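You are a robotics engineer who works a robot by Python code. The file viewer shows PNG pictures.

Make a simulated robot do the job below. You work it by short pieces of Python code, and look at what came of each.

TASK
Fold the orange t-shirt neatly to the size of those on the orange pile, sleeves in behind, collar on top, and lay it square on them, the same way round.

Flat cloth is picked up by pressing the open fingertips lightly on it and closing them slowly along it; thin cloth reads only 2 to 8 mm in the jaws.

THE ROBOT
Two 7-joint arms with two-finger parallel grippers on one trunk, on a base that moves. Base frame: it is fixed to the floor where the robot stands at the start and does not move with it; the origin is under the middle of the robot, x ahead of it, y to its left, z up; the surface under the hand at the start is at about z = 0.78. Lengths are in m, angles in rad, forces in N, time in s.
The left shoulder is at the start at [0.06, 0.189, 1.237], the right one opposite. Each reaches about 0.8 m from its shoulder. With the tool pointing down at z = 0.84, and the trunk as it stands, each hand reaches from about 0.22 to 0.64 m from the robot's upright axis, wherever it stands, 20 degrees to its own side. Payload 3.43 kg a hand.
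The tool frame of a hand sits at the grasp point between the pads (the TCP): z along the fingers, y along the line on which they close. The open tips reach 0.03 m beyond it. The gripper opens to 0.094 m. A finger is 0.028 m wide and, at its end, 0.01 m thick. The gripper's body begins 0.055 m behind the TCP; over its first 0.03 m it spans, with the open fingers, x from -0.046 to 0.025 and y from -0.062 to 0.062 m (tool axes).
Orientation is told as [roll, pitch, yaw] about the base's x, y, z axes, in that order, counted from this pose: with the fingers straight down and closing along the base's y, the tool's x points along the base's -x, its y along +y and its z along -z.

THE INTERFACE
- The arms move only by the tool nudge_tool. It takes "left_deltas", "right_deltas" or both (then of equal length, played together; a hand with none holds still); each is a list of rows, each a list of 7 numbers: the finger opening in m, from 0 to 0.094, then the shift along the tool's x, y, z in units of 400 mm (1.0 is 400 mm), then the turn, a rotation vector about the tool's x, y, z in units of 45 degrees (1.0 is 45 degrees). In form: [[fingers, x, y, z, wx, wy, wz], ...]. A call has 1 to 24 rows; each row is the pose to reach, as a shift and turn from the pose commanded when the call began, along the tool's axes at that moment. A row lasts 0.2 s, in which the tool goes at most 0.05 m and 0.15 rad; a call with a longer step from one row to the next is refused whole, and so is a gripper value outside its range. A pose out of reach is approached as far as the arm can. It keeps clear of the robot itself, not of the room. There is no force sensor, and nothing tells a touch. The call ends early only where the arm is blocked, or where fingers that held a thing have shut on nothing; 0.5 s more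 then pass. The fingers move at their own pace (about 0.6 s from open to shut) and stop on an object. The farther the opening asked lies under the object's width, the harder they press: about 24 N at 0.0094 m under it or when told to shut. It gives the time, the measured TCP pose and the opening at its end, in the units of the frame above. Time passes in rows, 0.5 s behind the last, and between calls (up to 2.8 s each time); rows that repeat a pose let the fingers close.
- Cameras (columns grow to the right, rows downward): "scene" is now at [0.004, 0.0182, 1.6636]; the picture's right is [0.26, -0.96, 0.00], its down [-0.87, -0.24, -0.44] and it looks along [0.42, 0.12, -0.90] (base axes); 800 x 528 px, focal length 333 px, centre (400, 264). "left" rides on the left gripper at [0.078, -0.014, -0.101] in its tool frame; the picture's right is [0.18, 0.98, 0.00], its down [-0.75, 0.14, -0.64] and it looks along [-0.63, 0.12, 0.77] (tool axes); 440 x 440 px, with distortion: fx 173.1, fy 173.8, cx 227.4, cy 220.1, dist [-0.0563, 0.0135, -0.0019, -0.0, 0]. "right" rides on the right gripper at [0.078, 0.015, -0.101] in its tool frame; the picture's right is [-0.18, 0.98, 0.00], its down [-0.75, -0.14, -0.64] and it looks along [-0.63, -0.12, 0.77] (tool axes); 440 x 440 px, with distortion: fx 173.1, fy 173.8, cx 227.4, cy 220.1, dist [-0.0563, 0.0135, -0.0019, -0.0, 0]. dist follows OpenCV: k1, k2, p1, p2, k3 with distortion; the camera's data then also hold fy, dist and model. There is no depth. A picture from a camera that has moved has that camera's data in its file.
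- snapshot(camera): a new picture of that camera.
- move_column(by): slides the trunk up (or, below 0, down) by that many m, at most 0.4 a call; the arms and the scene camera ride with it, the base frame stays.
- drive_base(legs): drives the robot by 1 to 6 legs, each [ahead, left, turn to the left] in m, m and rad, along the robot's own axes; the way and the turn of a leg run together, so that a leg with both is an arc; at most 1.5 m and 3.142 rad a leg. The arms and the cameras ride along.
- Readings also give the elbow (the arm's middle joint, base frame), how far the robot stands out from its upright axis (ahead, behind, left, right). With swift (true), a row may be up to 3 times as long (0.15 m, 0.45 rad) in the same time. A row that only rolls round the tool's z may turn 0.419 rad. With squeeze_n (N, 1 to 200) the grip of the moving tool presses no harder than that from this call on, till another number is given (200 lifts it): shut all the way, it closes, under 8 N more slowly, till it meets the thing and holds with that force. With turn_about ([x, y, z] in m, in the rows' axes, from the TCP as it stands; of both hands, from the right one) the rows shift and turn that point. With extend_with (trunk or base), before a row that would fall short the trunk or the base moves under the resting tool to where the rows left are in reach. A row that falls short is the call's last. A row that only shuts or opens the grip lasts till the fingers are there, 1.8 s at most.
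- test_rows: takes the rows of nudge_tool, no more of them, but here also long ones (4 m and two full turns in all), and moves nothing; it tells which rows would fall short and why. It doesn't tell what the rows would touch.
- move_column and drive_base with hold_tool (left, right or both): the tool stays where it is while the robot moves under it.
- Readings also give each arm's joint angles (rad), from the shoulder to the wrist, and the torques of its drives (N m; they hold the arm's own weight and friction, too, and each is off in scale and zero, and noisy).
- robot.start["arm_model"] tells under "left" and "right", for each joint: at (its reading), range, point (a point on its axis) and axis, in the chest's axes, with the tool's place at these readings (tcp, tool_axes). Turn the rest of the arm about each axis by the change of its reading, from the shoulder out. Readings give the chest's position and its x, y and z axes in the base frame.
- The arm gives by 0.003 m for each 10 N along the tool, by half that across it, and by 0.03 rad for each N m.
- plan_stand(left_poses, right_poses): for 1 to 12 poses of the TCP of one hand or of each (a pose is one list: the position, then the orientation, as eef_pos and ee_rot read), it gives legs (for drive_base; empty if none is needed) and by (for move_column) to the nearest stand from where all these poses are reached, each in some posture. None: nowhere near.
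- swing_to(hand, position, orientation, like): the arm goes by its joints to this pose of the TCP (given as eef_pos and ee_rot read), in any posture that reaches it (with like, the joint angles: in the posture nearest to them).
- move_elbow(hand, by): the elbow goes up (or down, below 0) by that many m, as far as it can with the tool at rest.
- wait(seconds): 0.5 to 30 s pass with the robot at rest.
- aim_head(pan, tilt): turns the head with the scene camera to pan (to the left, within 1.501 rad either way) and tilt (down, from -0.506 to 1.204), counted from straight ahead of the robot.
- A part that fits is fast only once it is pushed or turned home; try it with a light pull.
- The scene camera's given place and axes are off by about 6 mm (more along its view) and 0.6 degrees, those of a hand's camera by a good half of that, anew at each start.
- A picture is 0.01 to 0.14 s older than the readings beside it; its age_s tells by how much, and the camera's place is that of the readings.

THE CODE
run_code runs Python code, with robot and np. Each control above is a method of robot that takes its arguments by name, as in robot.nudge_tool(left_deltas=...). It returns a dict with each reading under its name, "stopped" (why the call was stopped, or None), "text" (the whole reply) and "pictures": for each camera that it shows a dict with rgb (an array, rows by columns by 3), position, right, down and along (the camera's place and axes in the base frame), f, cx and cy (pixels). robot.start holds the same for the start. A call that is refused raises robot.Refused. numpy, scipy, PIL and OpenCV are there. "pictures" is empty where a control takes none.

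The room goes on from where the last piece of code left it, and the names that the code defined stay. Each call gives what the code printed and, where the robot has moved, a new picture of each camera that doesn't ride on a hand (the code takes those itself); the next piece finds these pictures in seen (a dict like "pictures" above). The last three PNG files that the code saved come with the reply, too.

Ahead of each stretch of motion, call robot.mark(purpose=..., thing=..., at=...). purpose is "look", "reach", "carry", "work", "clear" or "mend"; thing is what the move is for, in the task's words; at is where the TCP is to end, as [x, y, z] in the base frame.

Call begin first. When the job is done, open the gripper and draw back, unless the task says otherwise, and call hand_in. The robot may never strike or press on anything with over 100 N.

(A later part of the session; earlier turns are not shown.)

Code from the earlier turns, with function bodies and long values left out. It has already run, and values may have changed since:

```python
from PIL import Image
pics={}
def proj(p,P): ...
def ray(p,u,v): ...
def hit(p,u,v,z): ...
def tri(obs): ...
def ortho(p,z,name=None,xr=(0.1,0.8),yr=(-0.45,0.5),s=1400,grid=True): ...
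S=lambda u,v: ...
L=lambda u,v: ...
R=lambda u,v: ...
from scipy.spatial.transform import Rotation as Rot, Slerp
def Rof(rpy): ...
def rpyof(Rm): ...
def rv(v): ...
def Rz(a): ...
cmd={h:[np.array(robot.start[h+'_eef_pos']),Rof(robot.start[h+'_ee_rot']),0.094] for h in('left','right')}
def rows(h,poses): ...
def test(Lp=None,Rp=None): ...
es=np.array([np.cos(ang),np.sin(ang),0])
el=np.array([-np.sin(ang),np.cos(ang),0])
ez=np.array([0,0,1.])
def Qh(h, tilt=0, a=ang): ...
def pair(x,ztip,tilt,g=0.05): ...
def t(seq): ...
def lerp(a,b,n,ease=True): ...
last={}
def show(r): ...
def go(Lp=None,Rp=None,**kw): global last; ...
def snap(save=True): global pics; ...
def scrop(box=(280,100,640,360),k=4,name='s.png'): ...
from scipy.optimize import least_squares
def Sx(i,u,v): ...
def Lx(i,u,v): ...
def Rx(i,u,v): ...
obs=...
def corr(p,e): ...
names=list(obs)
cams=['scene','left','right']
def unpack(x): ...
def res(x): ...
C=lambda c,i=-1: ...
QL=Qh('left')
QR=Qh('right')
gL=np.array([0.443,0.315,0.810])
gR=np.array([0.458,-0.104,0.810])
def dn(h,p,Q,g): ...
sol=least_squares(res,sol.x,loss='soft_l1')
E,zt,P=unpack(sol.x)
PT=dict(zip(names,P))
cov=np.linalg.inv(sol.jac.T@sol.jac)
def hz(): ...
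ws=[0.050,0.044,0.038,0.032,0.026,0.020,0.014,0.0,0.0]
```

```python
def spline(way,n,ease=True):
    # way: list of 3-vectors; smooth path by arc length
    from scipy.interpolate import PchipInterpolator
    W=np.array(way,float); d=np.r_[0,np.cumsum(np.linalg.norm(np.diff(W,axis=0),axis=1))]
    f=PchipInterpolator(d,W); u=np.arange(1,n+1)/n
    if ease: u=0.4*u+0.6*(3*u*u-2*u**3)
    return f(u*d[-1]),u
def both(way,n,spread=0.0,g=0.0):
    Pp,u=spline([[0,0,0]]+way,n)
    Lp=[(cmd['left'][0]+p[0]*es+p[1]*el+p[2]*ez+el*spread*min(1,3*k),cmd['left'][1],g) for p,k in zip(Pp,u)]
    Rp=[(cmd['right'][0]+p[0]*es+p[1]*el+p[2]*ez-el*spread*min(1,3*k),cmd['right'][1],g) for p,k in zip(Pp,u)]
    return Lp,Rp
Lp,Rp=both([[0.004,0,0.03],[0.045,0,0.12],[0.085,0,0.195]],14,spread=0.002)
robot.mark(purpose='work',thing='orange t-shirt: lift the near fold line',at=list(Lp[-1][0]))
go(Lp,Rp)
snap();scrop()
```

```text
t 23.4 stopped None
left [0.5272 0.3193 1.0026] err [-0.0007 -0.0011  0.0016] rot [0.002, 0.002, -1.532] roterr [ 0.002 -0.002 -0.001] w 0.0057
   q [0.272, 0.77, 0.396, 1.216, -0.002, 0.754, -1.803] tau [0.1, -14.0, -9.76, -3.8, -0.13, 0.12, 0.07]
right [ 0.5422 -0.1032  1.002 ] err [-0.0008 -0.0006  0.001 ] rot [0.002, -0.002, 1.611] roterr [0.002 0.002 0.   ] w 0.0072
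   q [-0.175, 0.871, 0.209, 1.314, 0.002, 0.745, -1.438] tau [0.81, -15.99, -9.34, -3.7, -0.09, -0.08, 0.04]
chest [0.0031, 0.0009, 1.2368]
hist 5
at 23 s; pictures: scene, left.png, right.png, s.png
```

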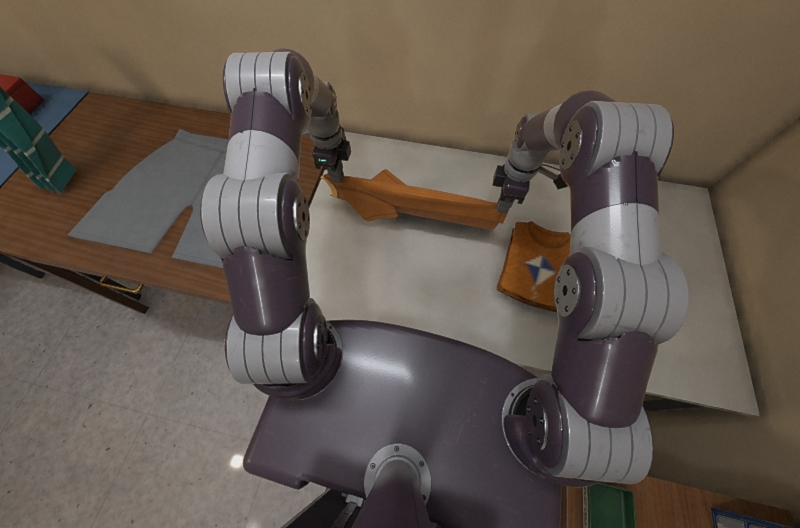

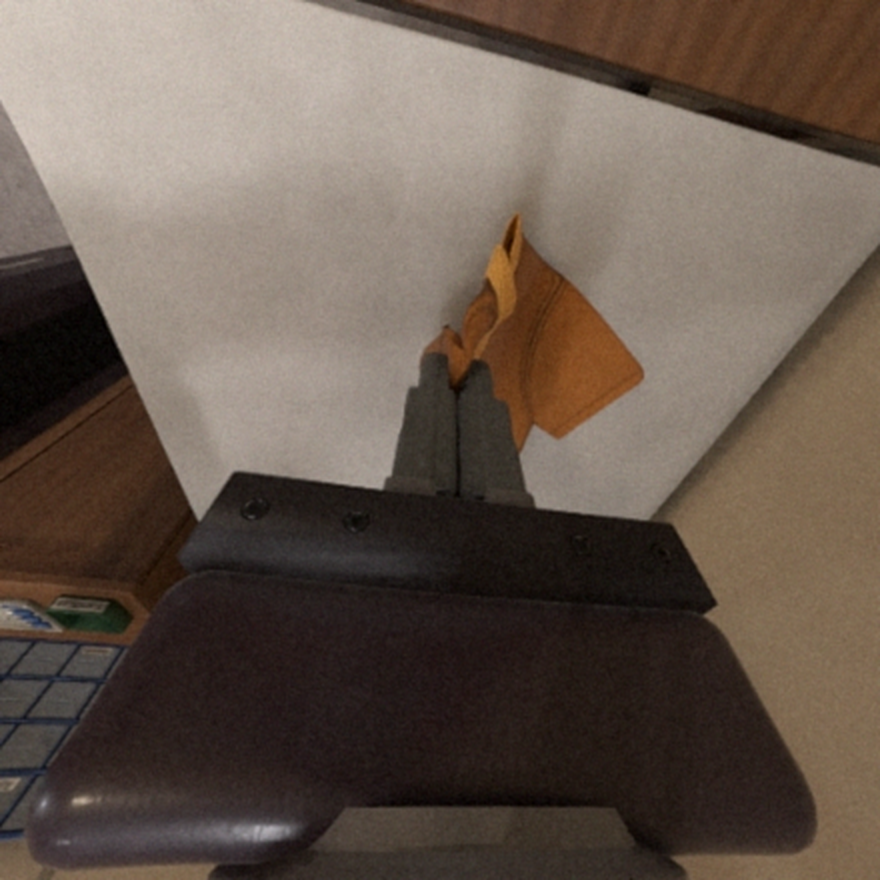

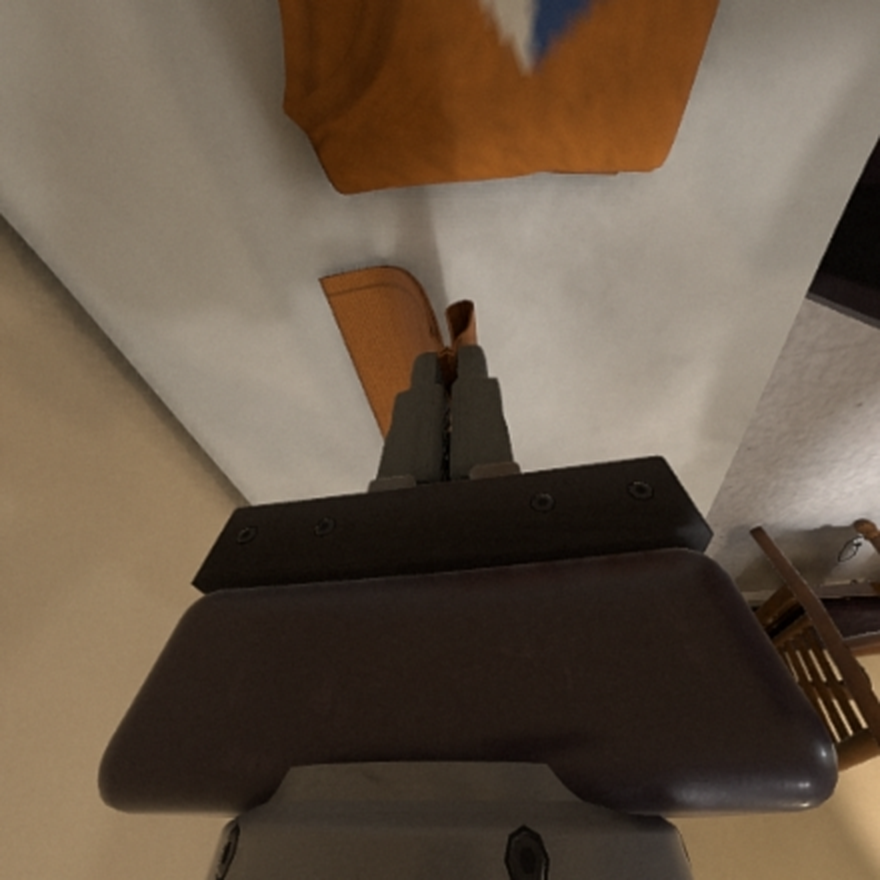

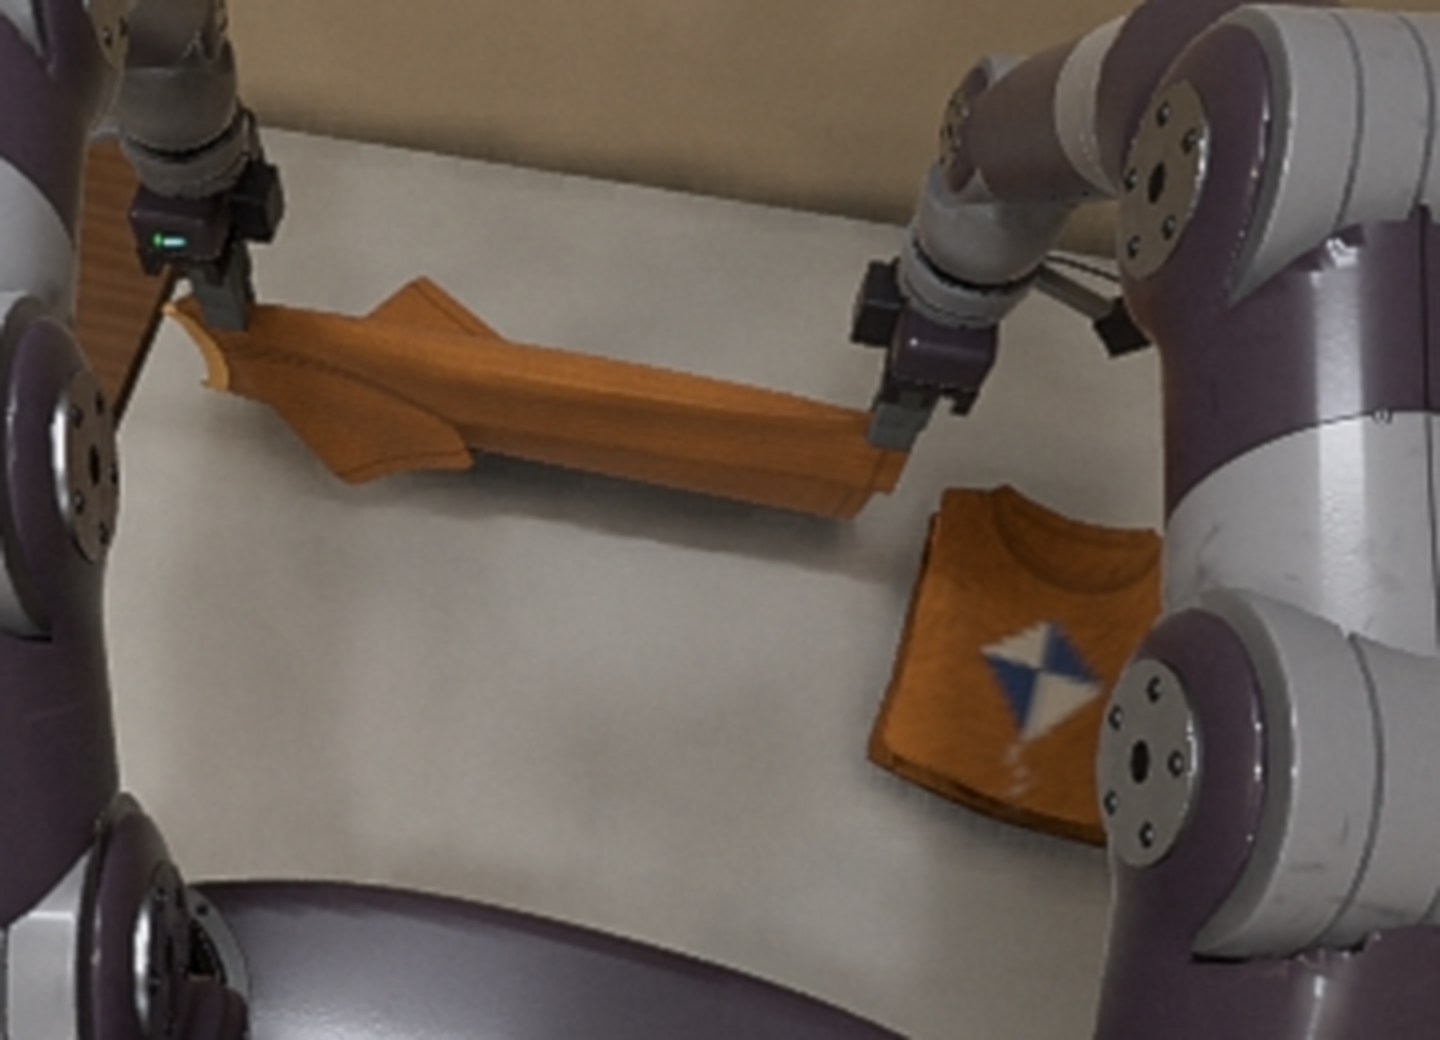

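```python
def SP(u,v,i=-1): return (C('scene',i),280+u/4-0.375,100+v/4-0.375)
def LP(u,v,i=-1): return (C('left',i),u/2-0.25,v/2-0.25)
def RP(u,v,i=-1): return (C('right',i),u/2-0.25,v/2-0.25)
for n,(u,v),zs in (('A',(350,486),(0.81,0.82,0.83,0.84)),('B',(473,466),(0.86,0.87,0.88,0.89)),('pit',(462,433),(0.9,0.91,0.92)),('hem',(852,519),(0.9,0.91,0.92)),('midedge',(660,482),(0.9,0.91,0.92)),('midtop',(560,350),(0.97,0.98,0.99))):
    print(n,[np.round(hit(*SP(u,v),z),3) for z in zs])
print(tri([SP(852,519),RP(468,300)]))
print(hit(*LP(644,376),0.779),hit(*LP(558,438),0.779),hit(*RP(319,279),0.779))
```

```text
A [array([0.515, 0.253, 0.81 ]), array([0.509, 0.25 , 0.82 ]), array([0.503, 0.247, 0.83 ]), array([0.497, 0.244, 0.84 ])]
B [array([0.523, 0.159, 0.86 ]), array([0.516, 0.157, 0.87 ]), array([0.51 , 0.155, 0.88 ]), array([0.503, 0.153, 0.89 ])]
pit [array([0.521, 0.166, 0.9  ]), array([0.514, 0.164, 0.91 ]), array([0.508, 0.162, 0.92 ])]
hem [array([ 0.52 , -0.103,  0.9  ]), array([ 0.513, -0.102,  0.91 ]), array([ 0.506, -0.1  ,  0.92 ])]
midedge [array([0.516, 0.026, 0.9  ]), array([0.51 , 0.026, 0.91 ]), array([0.503, 0.026, 0.92 ])]
midtop [array([0.552, 0.107, 0.97 ]), array([0.544, 0.106, 0.98 ]), array([0.536, 0.105, 0.99 ])]
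(array([ 0.53218065, -0.10648857,  0.88104874]), [array([0.1, 0.1]), array([-0.1,  0.3])])
[0.75123394 0.26329988 0.779     ] [0.69367886 0.16341209 0.779     ] [ 0.66321078 -0.11188531  0.779     ]
at 23 s; pictures: none, as the robot has not moved
```

```python
Lp,Rp=both([[-0.008,0,-0.035],[-0.05,0,-0.08],[-0.098,0,-0.124],[-0.152,0,-0.147],[-0.195,0,-0.176],[-0.222,0,-0.183]],22)
test(Lp,Rp)
robot.mark(purpose='work',thing='orange t-shirt: fold the near side and sleeve under',at=list(Lp[-1][0]))
go(Lp,Rp)
snap();scrop()
```

```text
every row is in reach
t 29.0 stopped None
left [0.3051 0.3105 0.8192] err [-0.0009 -0.001   0.0012] rot [0.001, 0.002, -1.531] roterr [ 0.002 -0.001 -0.   ] w 0.0058
   q [0.461, 0.764, 0.955, 1.515, 0.012, -0.096, -2.002] tau [0.33, -9.55, -5.77, -0.19, -0.01, 0.15, -0.02]
right [ 0.3204 -0.1118  0.8187] err [-0.0008 -0.0003  0.0007] rot [0.002, 0.0, 1.611] roterr [-0.     0.002  0.   ] w 0.0072
   q [-0.286, 0.929, 0.67, 1.724, -0.005, -0.182, -1.321] tau [0.33, -11.73, -5.72, 0.21, 0.15, 0.11, -0.03]
chest [0.0021, 0.0009, 1.2404]
hist 6
at 29 s; pictures: scene, left.png, right.png, s.png
```

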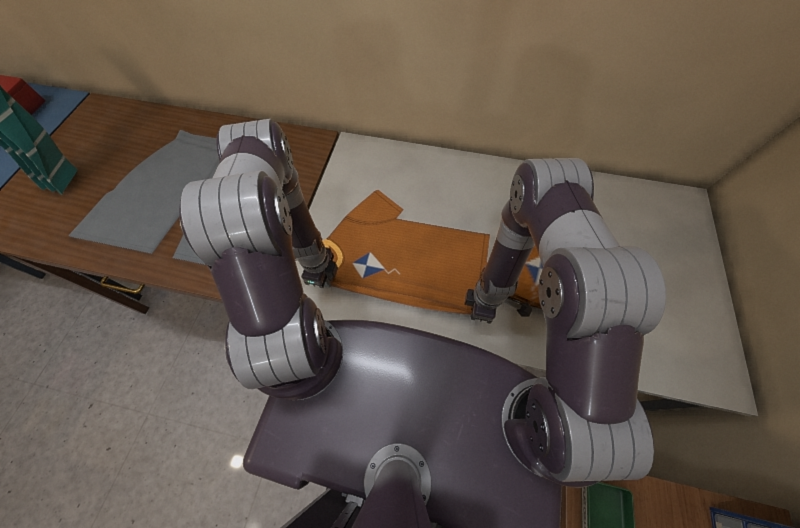

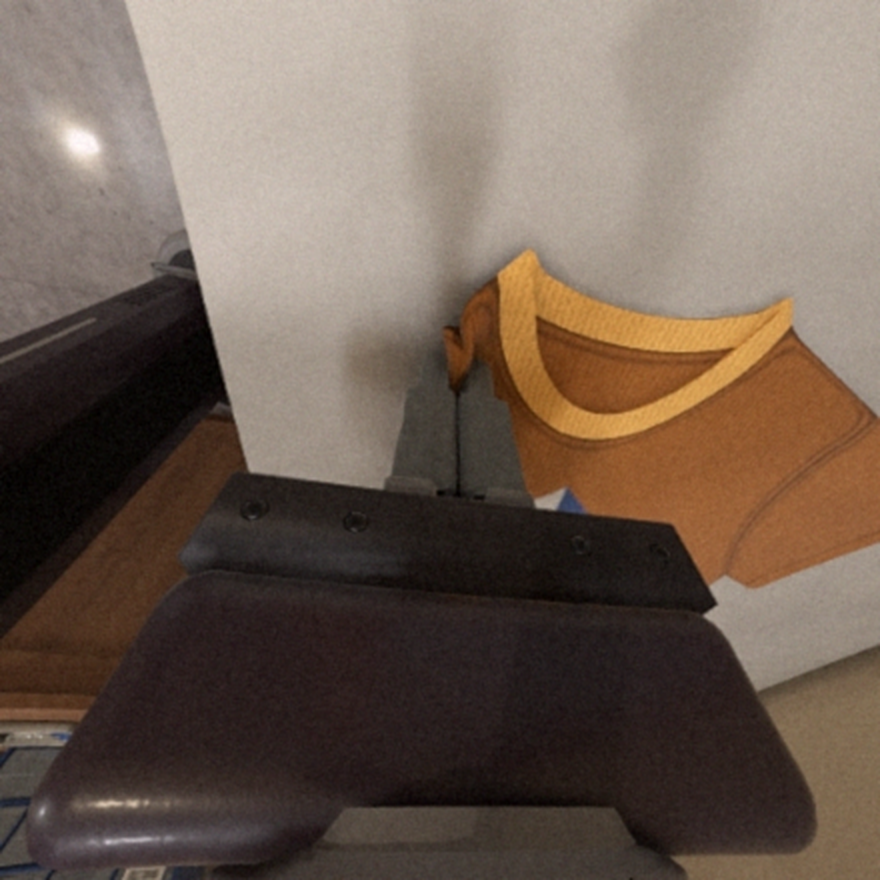

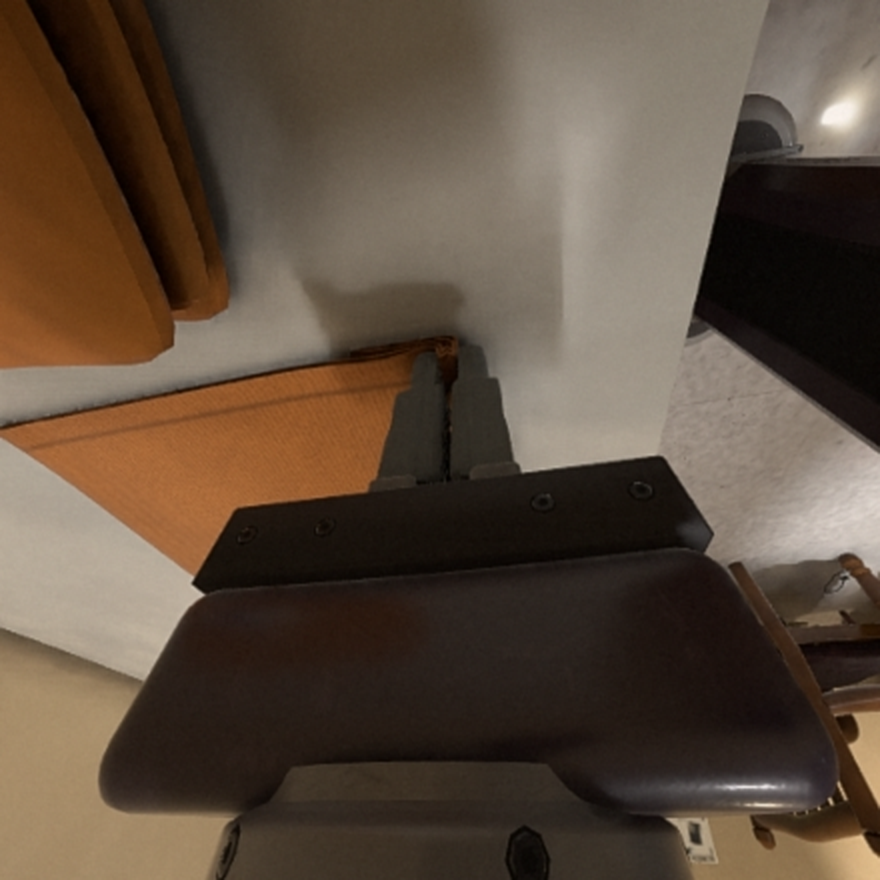

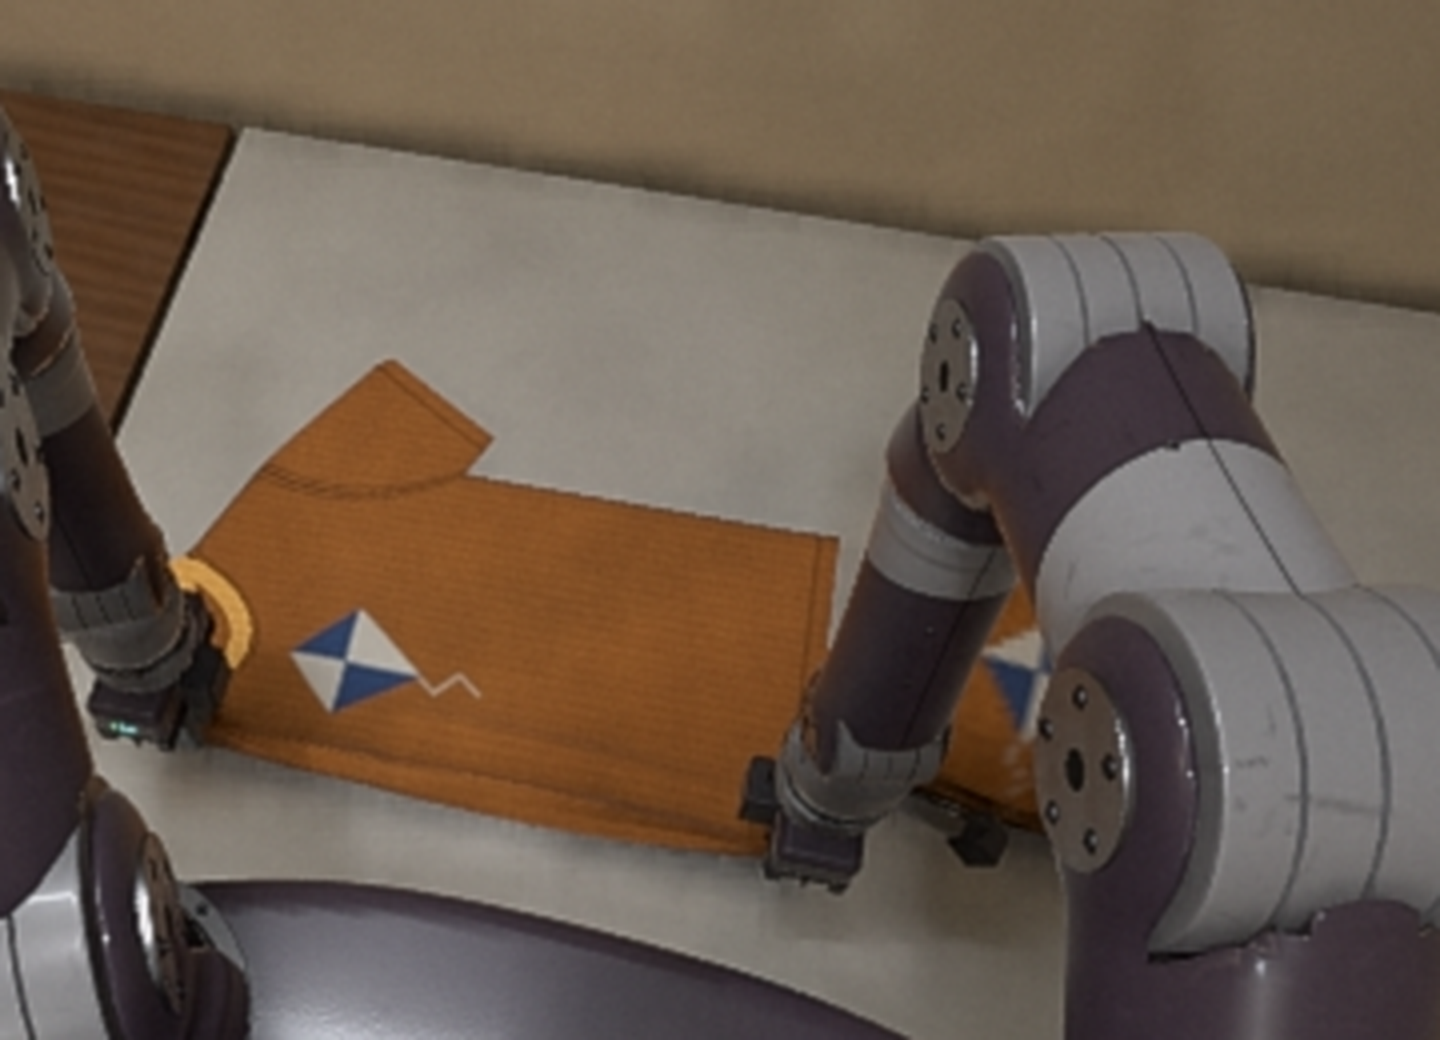

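```python
def rel(h,d,ws=(0.018,0.032,0.045,0.056),dz=0.0):
    p,Q,_=cmd[h]
    return [(p+d*((w-0.007)/2+0.001*(i+1))+ez*dz*(i+1)/len(ws),Q,w) for i,w in enumerate(ws)]
Lp=rel('left',-es,dz=0.002);Rp=rel('right',-es,dz=0.002)
robot.mark(purpose='clear',thing='orange t-shirt: let go of the near fold',at=list(Lp[-1][0]))
go(Lp,Rp)
snap(False);hz();scrop()
```

```text
t 30.3 stopped None
left [0.2765 0.3099 0.821 ] err [-0.0011 -0.0005  0.001 ] rot [-0.002, -0.001, -1.531] roterr [-0.001  0.002 -0.   ] w 0.0555
   q [0.51, 0.728, 1.002, 1.576, -0.005, -0.166, -2.035] tau [0.31, -9.91, -5.25, 0.29, 0.07, 0.08, -0.03]
right [ 0.2918 -0.1131  0.8208] err [-0.0009 -0.0005  0.0008] rot [-0.005, 0.002, 1.613] roterr [-0.002 -0.005  0.002] w 0.0561
   q [-0.316, 0.899, 0.726, 1.789, 0.007, -0.279, -1.302] tau [0.81, -10.88, -5.4, 0.55, 0.0, 0.06, 0.07]
chest [0.0018, 0.0011, 1.2404]
hist 7
at 30 s; pictures: scene, hz.png, s.png
```

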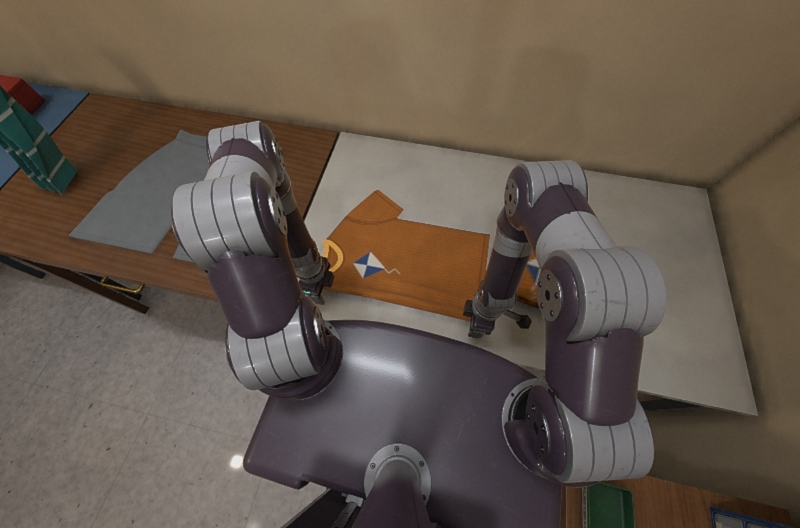

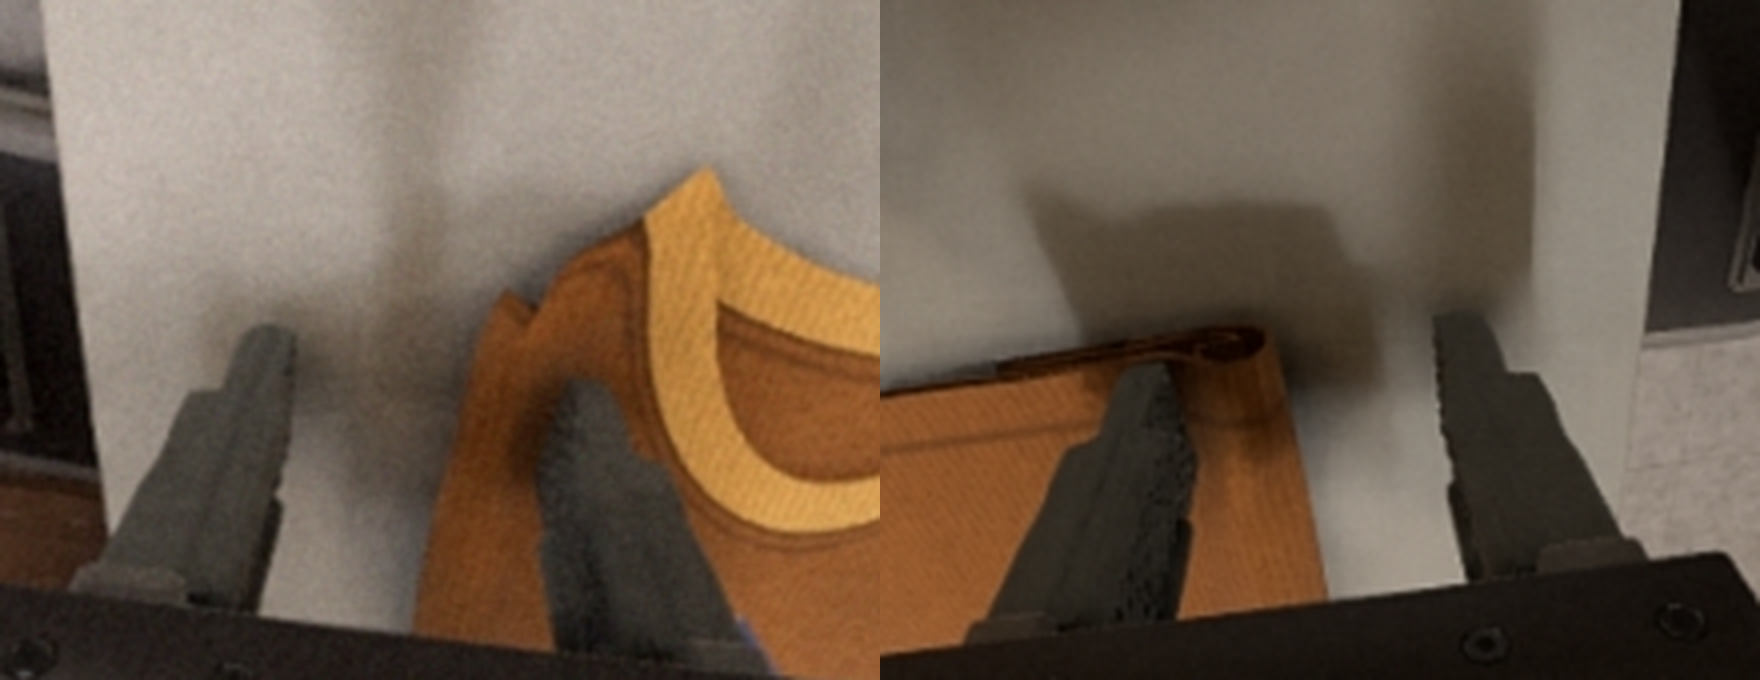

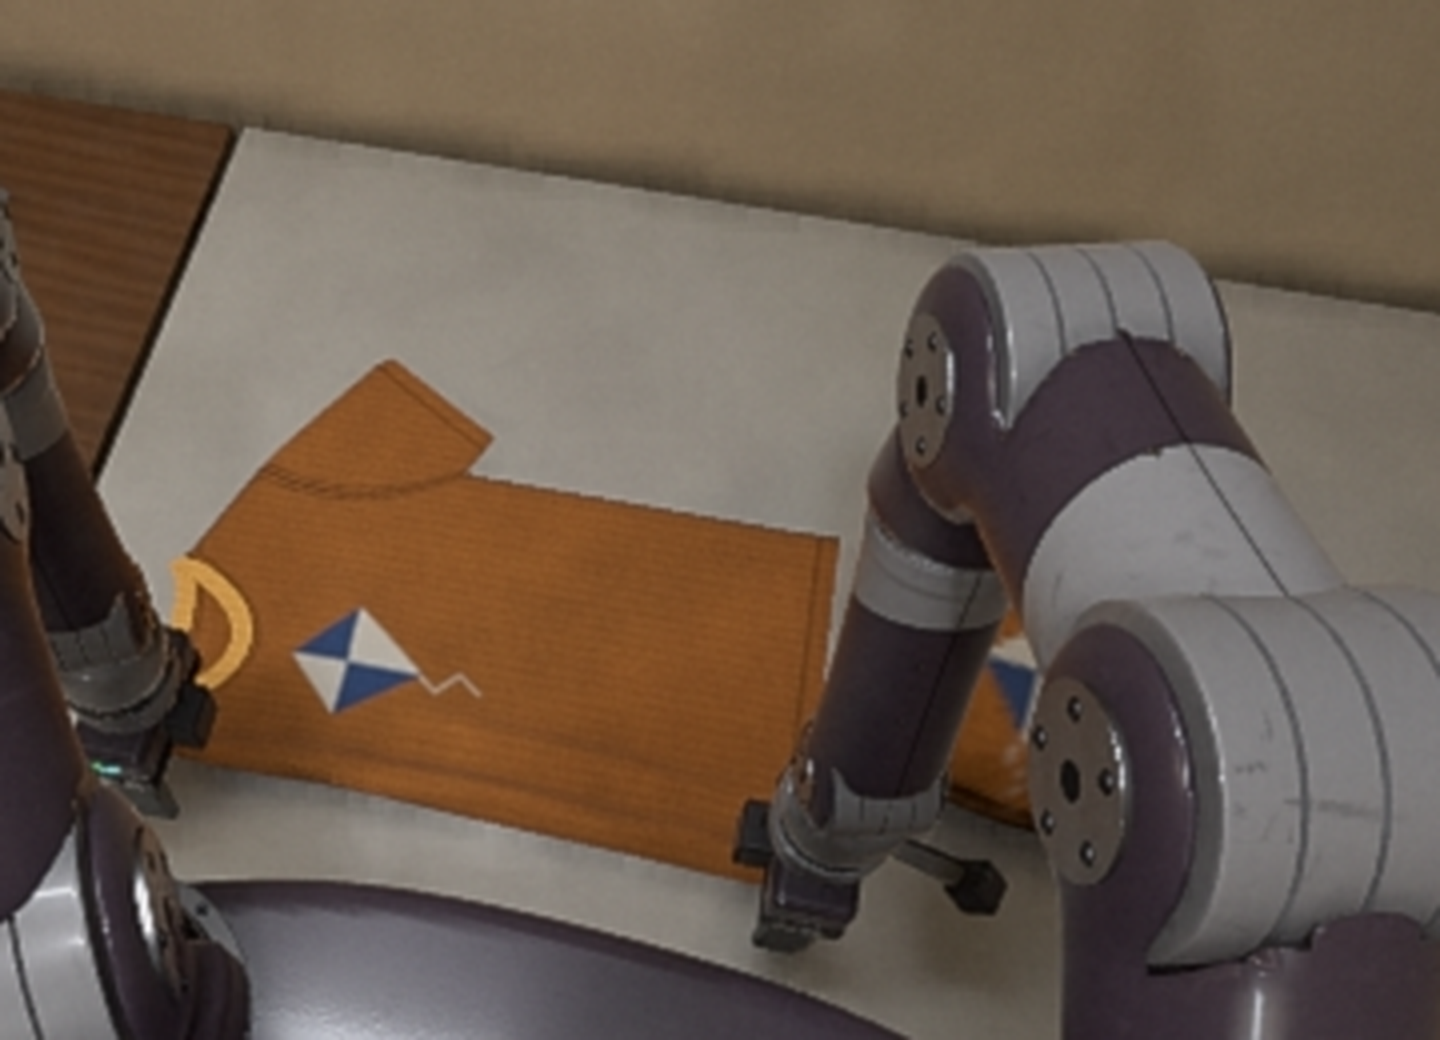

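```python
ortho(C('scene'),0.781,'a.png',xr=(0.22,0.72),yr=(-0.2,0.42),s=2200)
for n,o in dict(pileTL=[SP(945,492,5),RP(399,473,0),LP(56,443,0),RP(342,194,5),RP(88,275,1)],pileNeckL=[SP(1003,484,5),RP(378,479,0),LP(33,447,0),RP(284,110,5)],kiteB=[SP(1026,738,5),RP(532,74,5),RP(320,82,1)],NL=[RP(660,170,5),RP(572,232,1),RP(665,262,2)]).items():
    print(n,tri(o))
ortho(C('scene',0),0.834,'b.png',xr=(0.33,0.68),yr=(-0.42,-0.1),s=3000)
ortho(C('right',5),0.834,'c.png',xr=(0.33,0.68),yr=(-0.42,-0.1),s=3000)
```

```text
pileTL (array([ 0.60488261, -0.17452396,  0.83283689]), [array([-0.6, -0. ]), array([ 1. , -1.6]), array([-1.,  1.]), array([-0.2, -2.6]), array([-4.4, -0.8])])
pileNeckL (array([ 0.62753029, -0.21920824,  0.82322   ]), [array([-0.1,  0.7]), array([0.2, 0.2]), array([0.4, 0.9]), array([ 0.4, -1.4])])
kiteB (array([ 0.47101865, -0.2326897 ,  0.78514295]), [array([-10.6,  -9.8]), array([  1.3, -20.8]), array([ 19.9, -31.5])])
NL (array([ 0.39659991, -0.15484709,  0.82366475]), [array([-0.2, -0.6]), array([ 0.8, -0.1]), array([-0.9,  1.5])])
at 30 s; pictures: a.png, b.png, c.png
```

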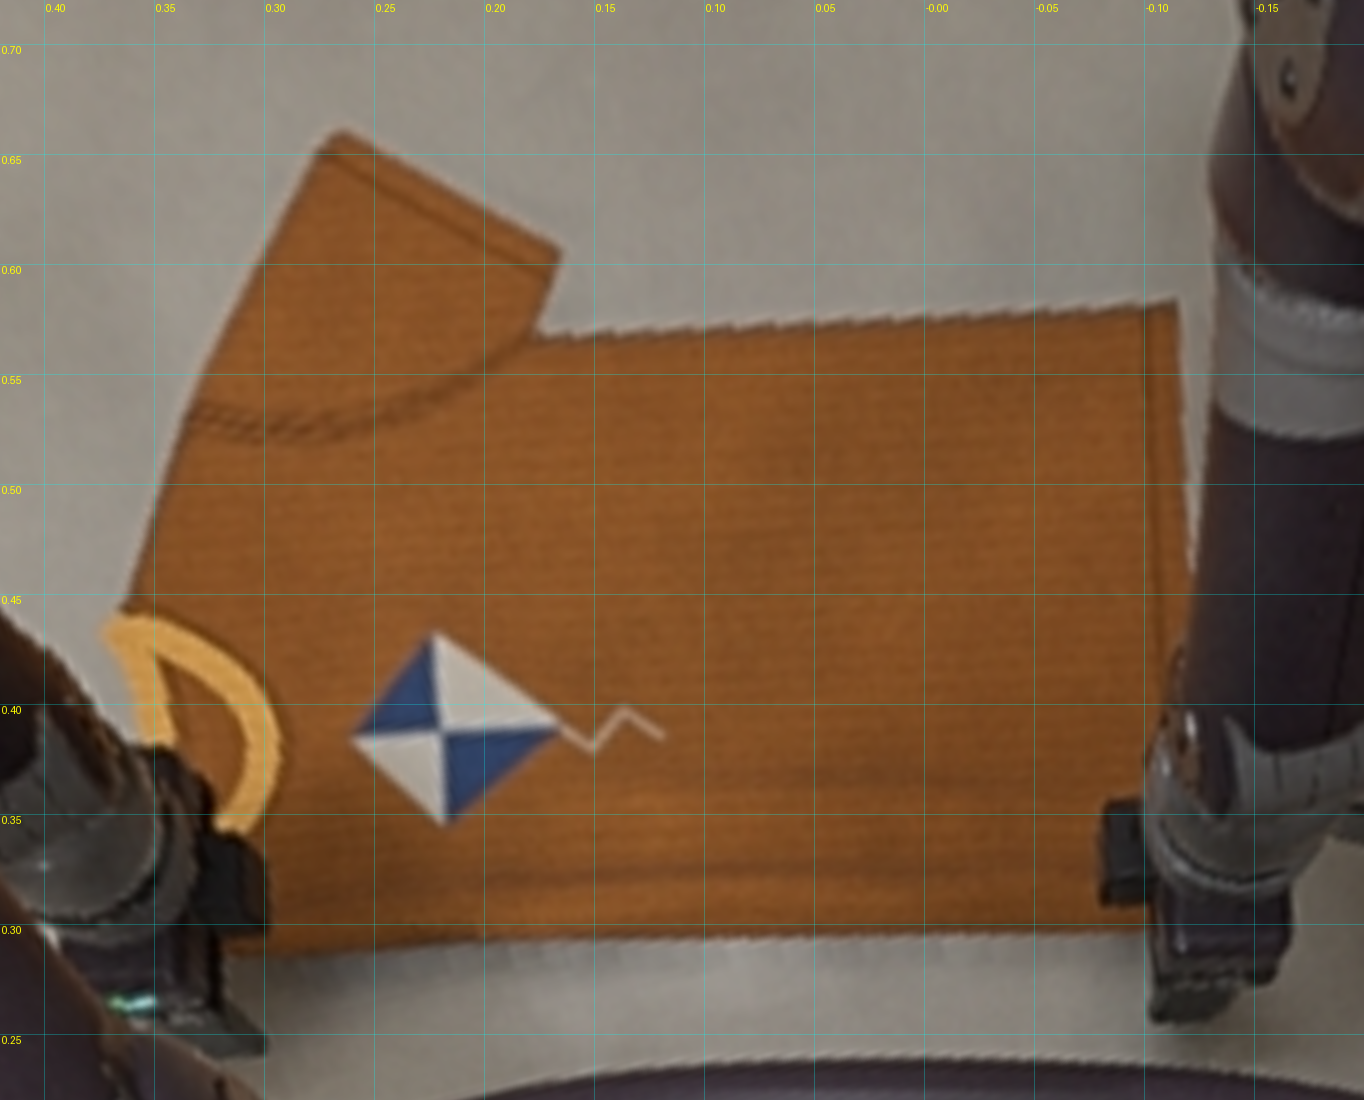

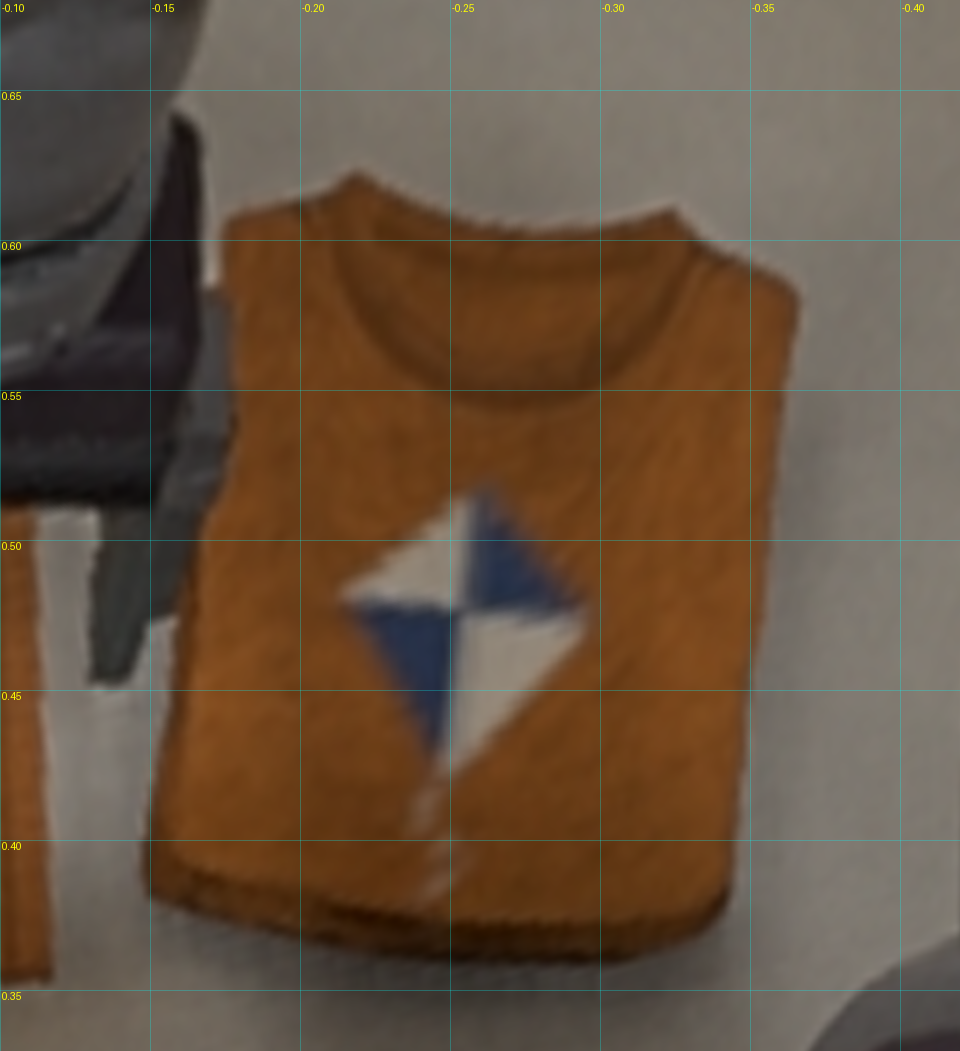

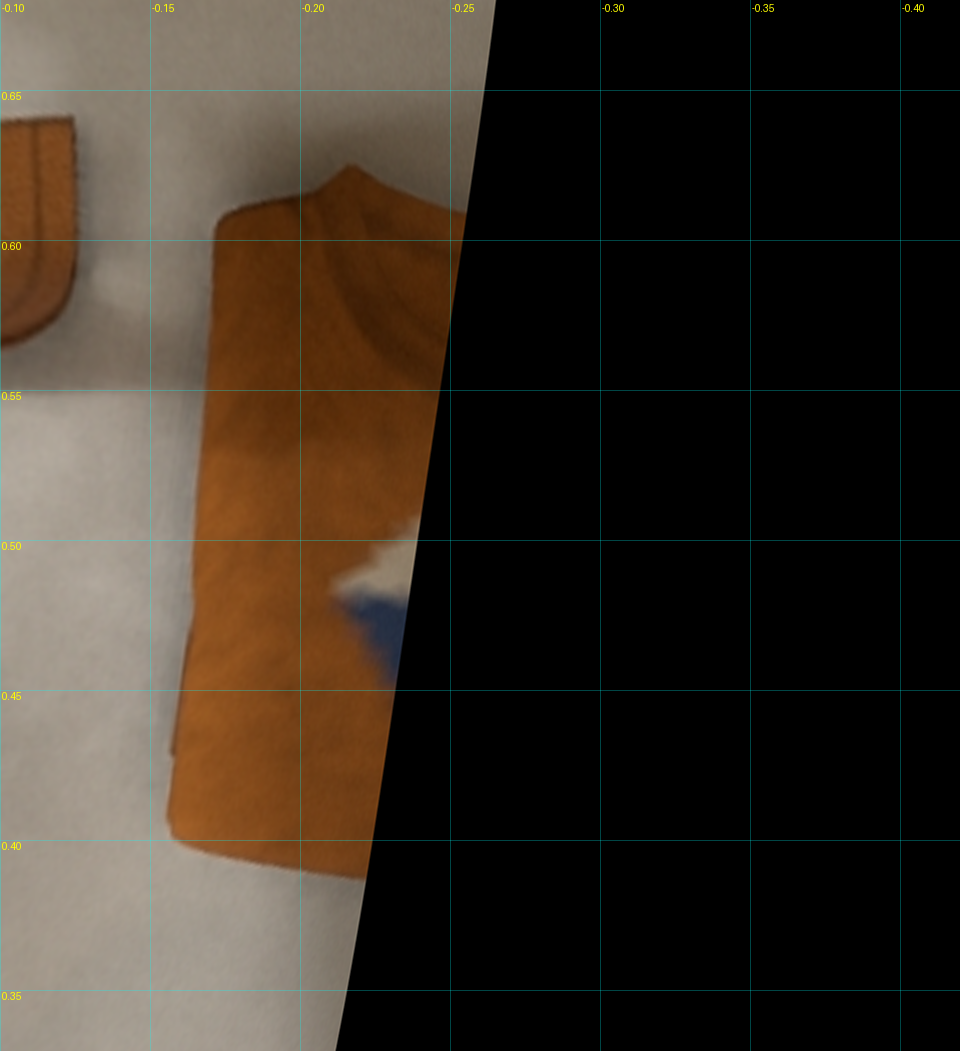

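```python
ortho(C('right'),0.782,'a.png',xr=(0.25,0.65),yr=(-0.18,0.02),s=3000)
ortho(C('left'),0.782,'b.png',xr=(0.25,0.70),yr=(0.15,0.42),s=2600)
print(hit(*RP(0,426,6),0.78))
print(tri([SP(838,538,7),(C('right',6),0,213)]))
```

```text
[ 0.57358716 -0.11782228  0.78      ]
(array([ 0.58687496, -0.11453598,  0.77342679]), [array([-0.2,  0.1]), array([-1.1, -0.2])])
at 30 s; pictures: a.png, b.png
```

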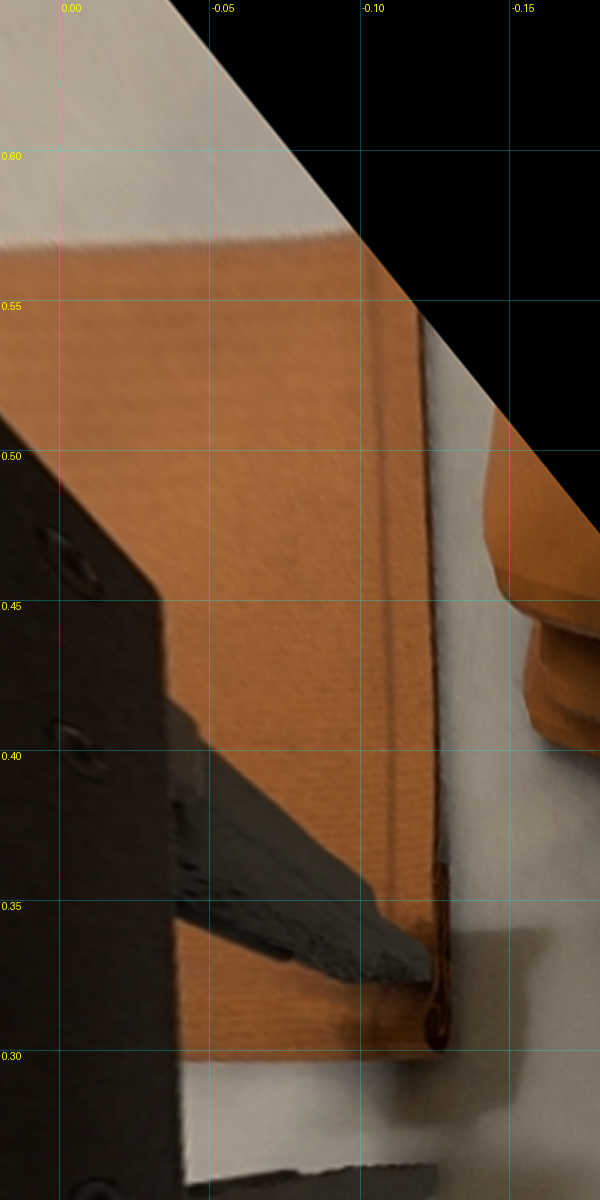

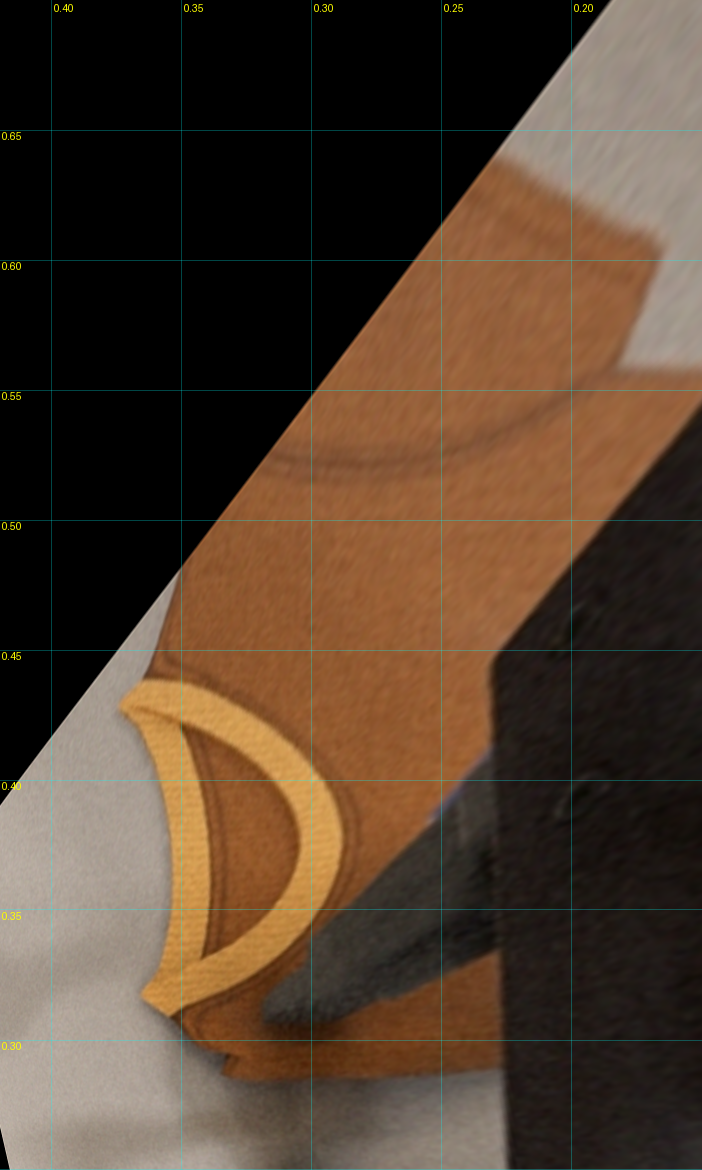

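```python
def pathto(h,way,Q,g,n):
    p0,Q0,g0=cmd[h]
    Pp,u=spline([p0]+way,n); s=Slerp([0,1],Rot.from_matrix([Q0,Q]))
    return [(p,s(min(1,k)).as_matrix(),g0+(g-g0)*k) for p,k in zip(Pp,u)]
gL=np.array([0.478,0.317,0.806]); gR=np.array([0.485,-0.102,0.806])
def over(h,g,zend=0.822):
    p=cmd[h][0]
    return [p+[0,0,0.02],np.r_[p[:2]*0.8+g[:2]*0.2,0.865],np.r_[p[:2]*0.25+g[:2]*0.75,0.862],np.r_[g[:2],zend]]
Lp=pathto('left',over('left',gL),QL,0.056,12);Rp=pathto('right',over('right',gR),QR,0.056,12)
robot.mark(purpose='reach',thing='orange t-shirt, far fold line at shoulder and hem',at=list(gL))
go(Lp,Rp)
snap()
ortho(C('scene'),0.781,'a.png',xr=(0.22,0.72),yr=(-0.2,0.42),s=2200)
```

```text
t 33.1 stopped None
left [0.4767 0.3159 0.8229] err [-0.0013 -0.0011  0.0009] rot [-0.003, -0.001, -1.532] roterr [-0.001  0.003 -0.001] w 0.0555
   q [0.297, 1.115, 0.515, 1.122, 0.003, 0.389, -1.831] tau [-0.62, -14.23, -7.83, -2.11, -0.02, 0.03, 0.05]
right [ 0.4843 -0.1023  0.8227] err [-0.0007 -0.0003  0.0007] rot [0.0, 0.0, 1.611] roterr [0. 0. 0.] w 0.0561
   q [-0.201, 1.159, 0.401, 1.229, 0.0, 0.349, -1.41] tau [0.2, -15.95, -7.9, -2.4, 0.03, -0.08, 0.04]
chest [0.0032, 0.0011, 1.2407]
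hist 8
at 33 s; pictures: scene, left.png, right.png, a.png
```

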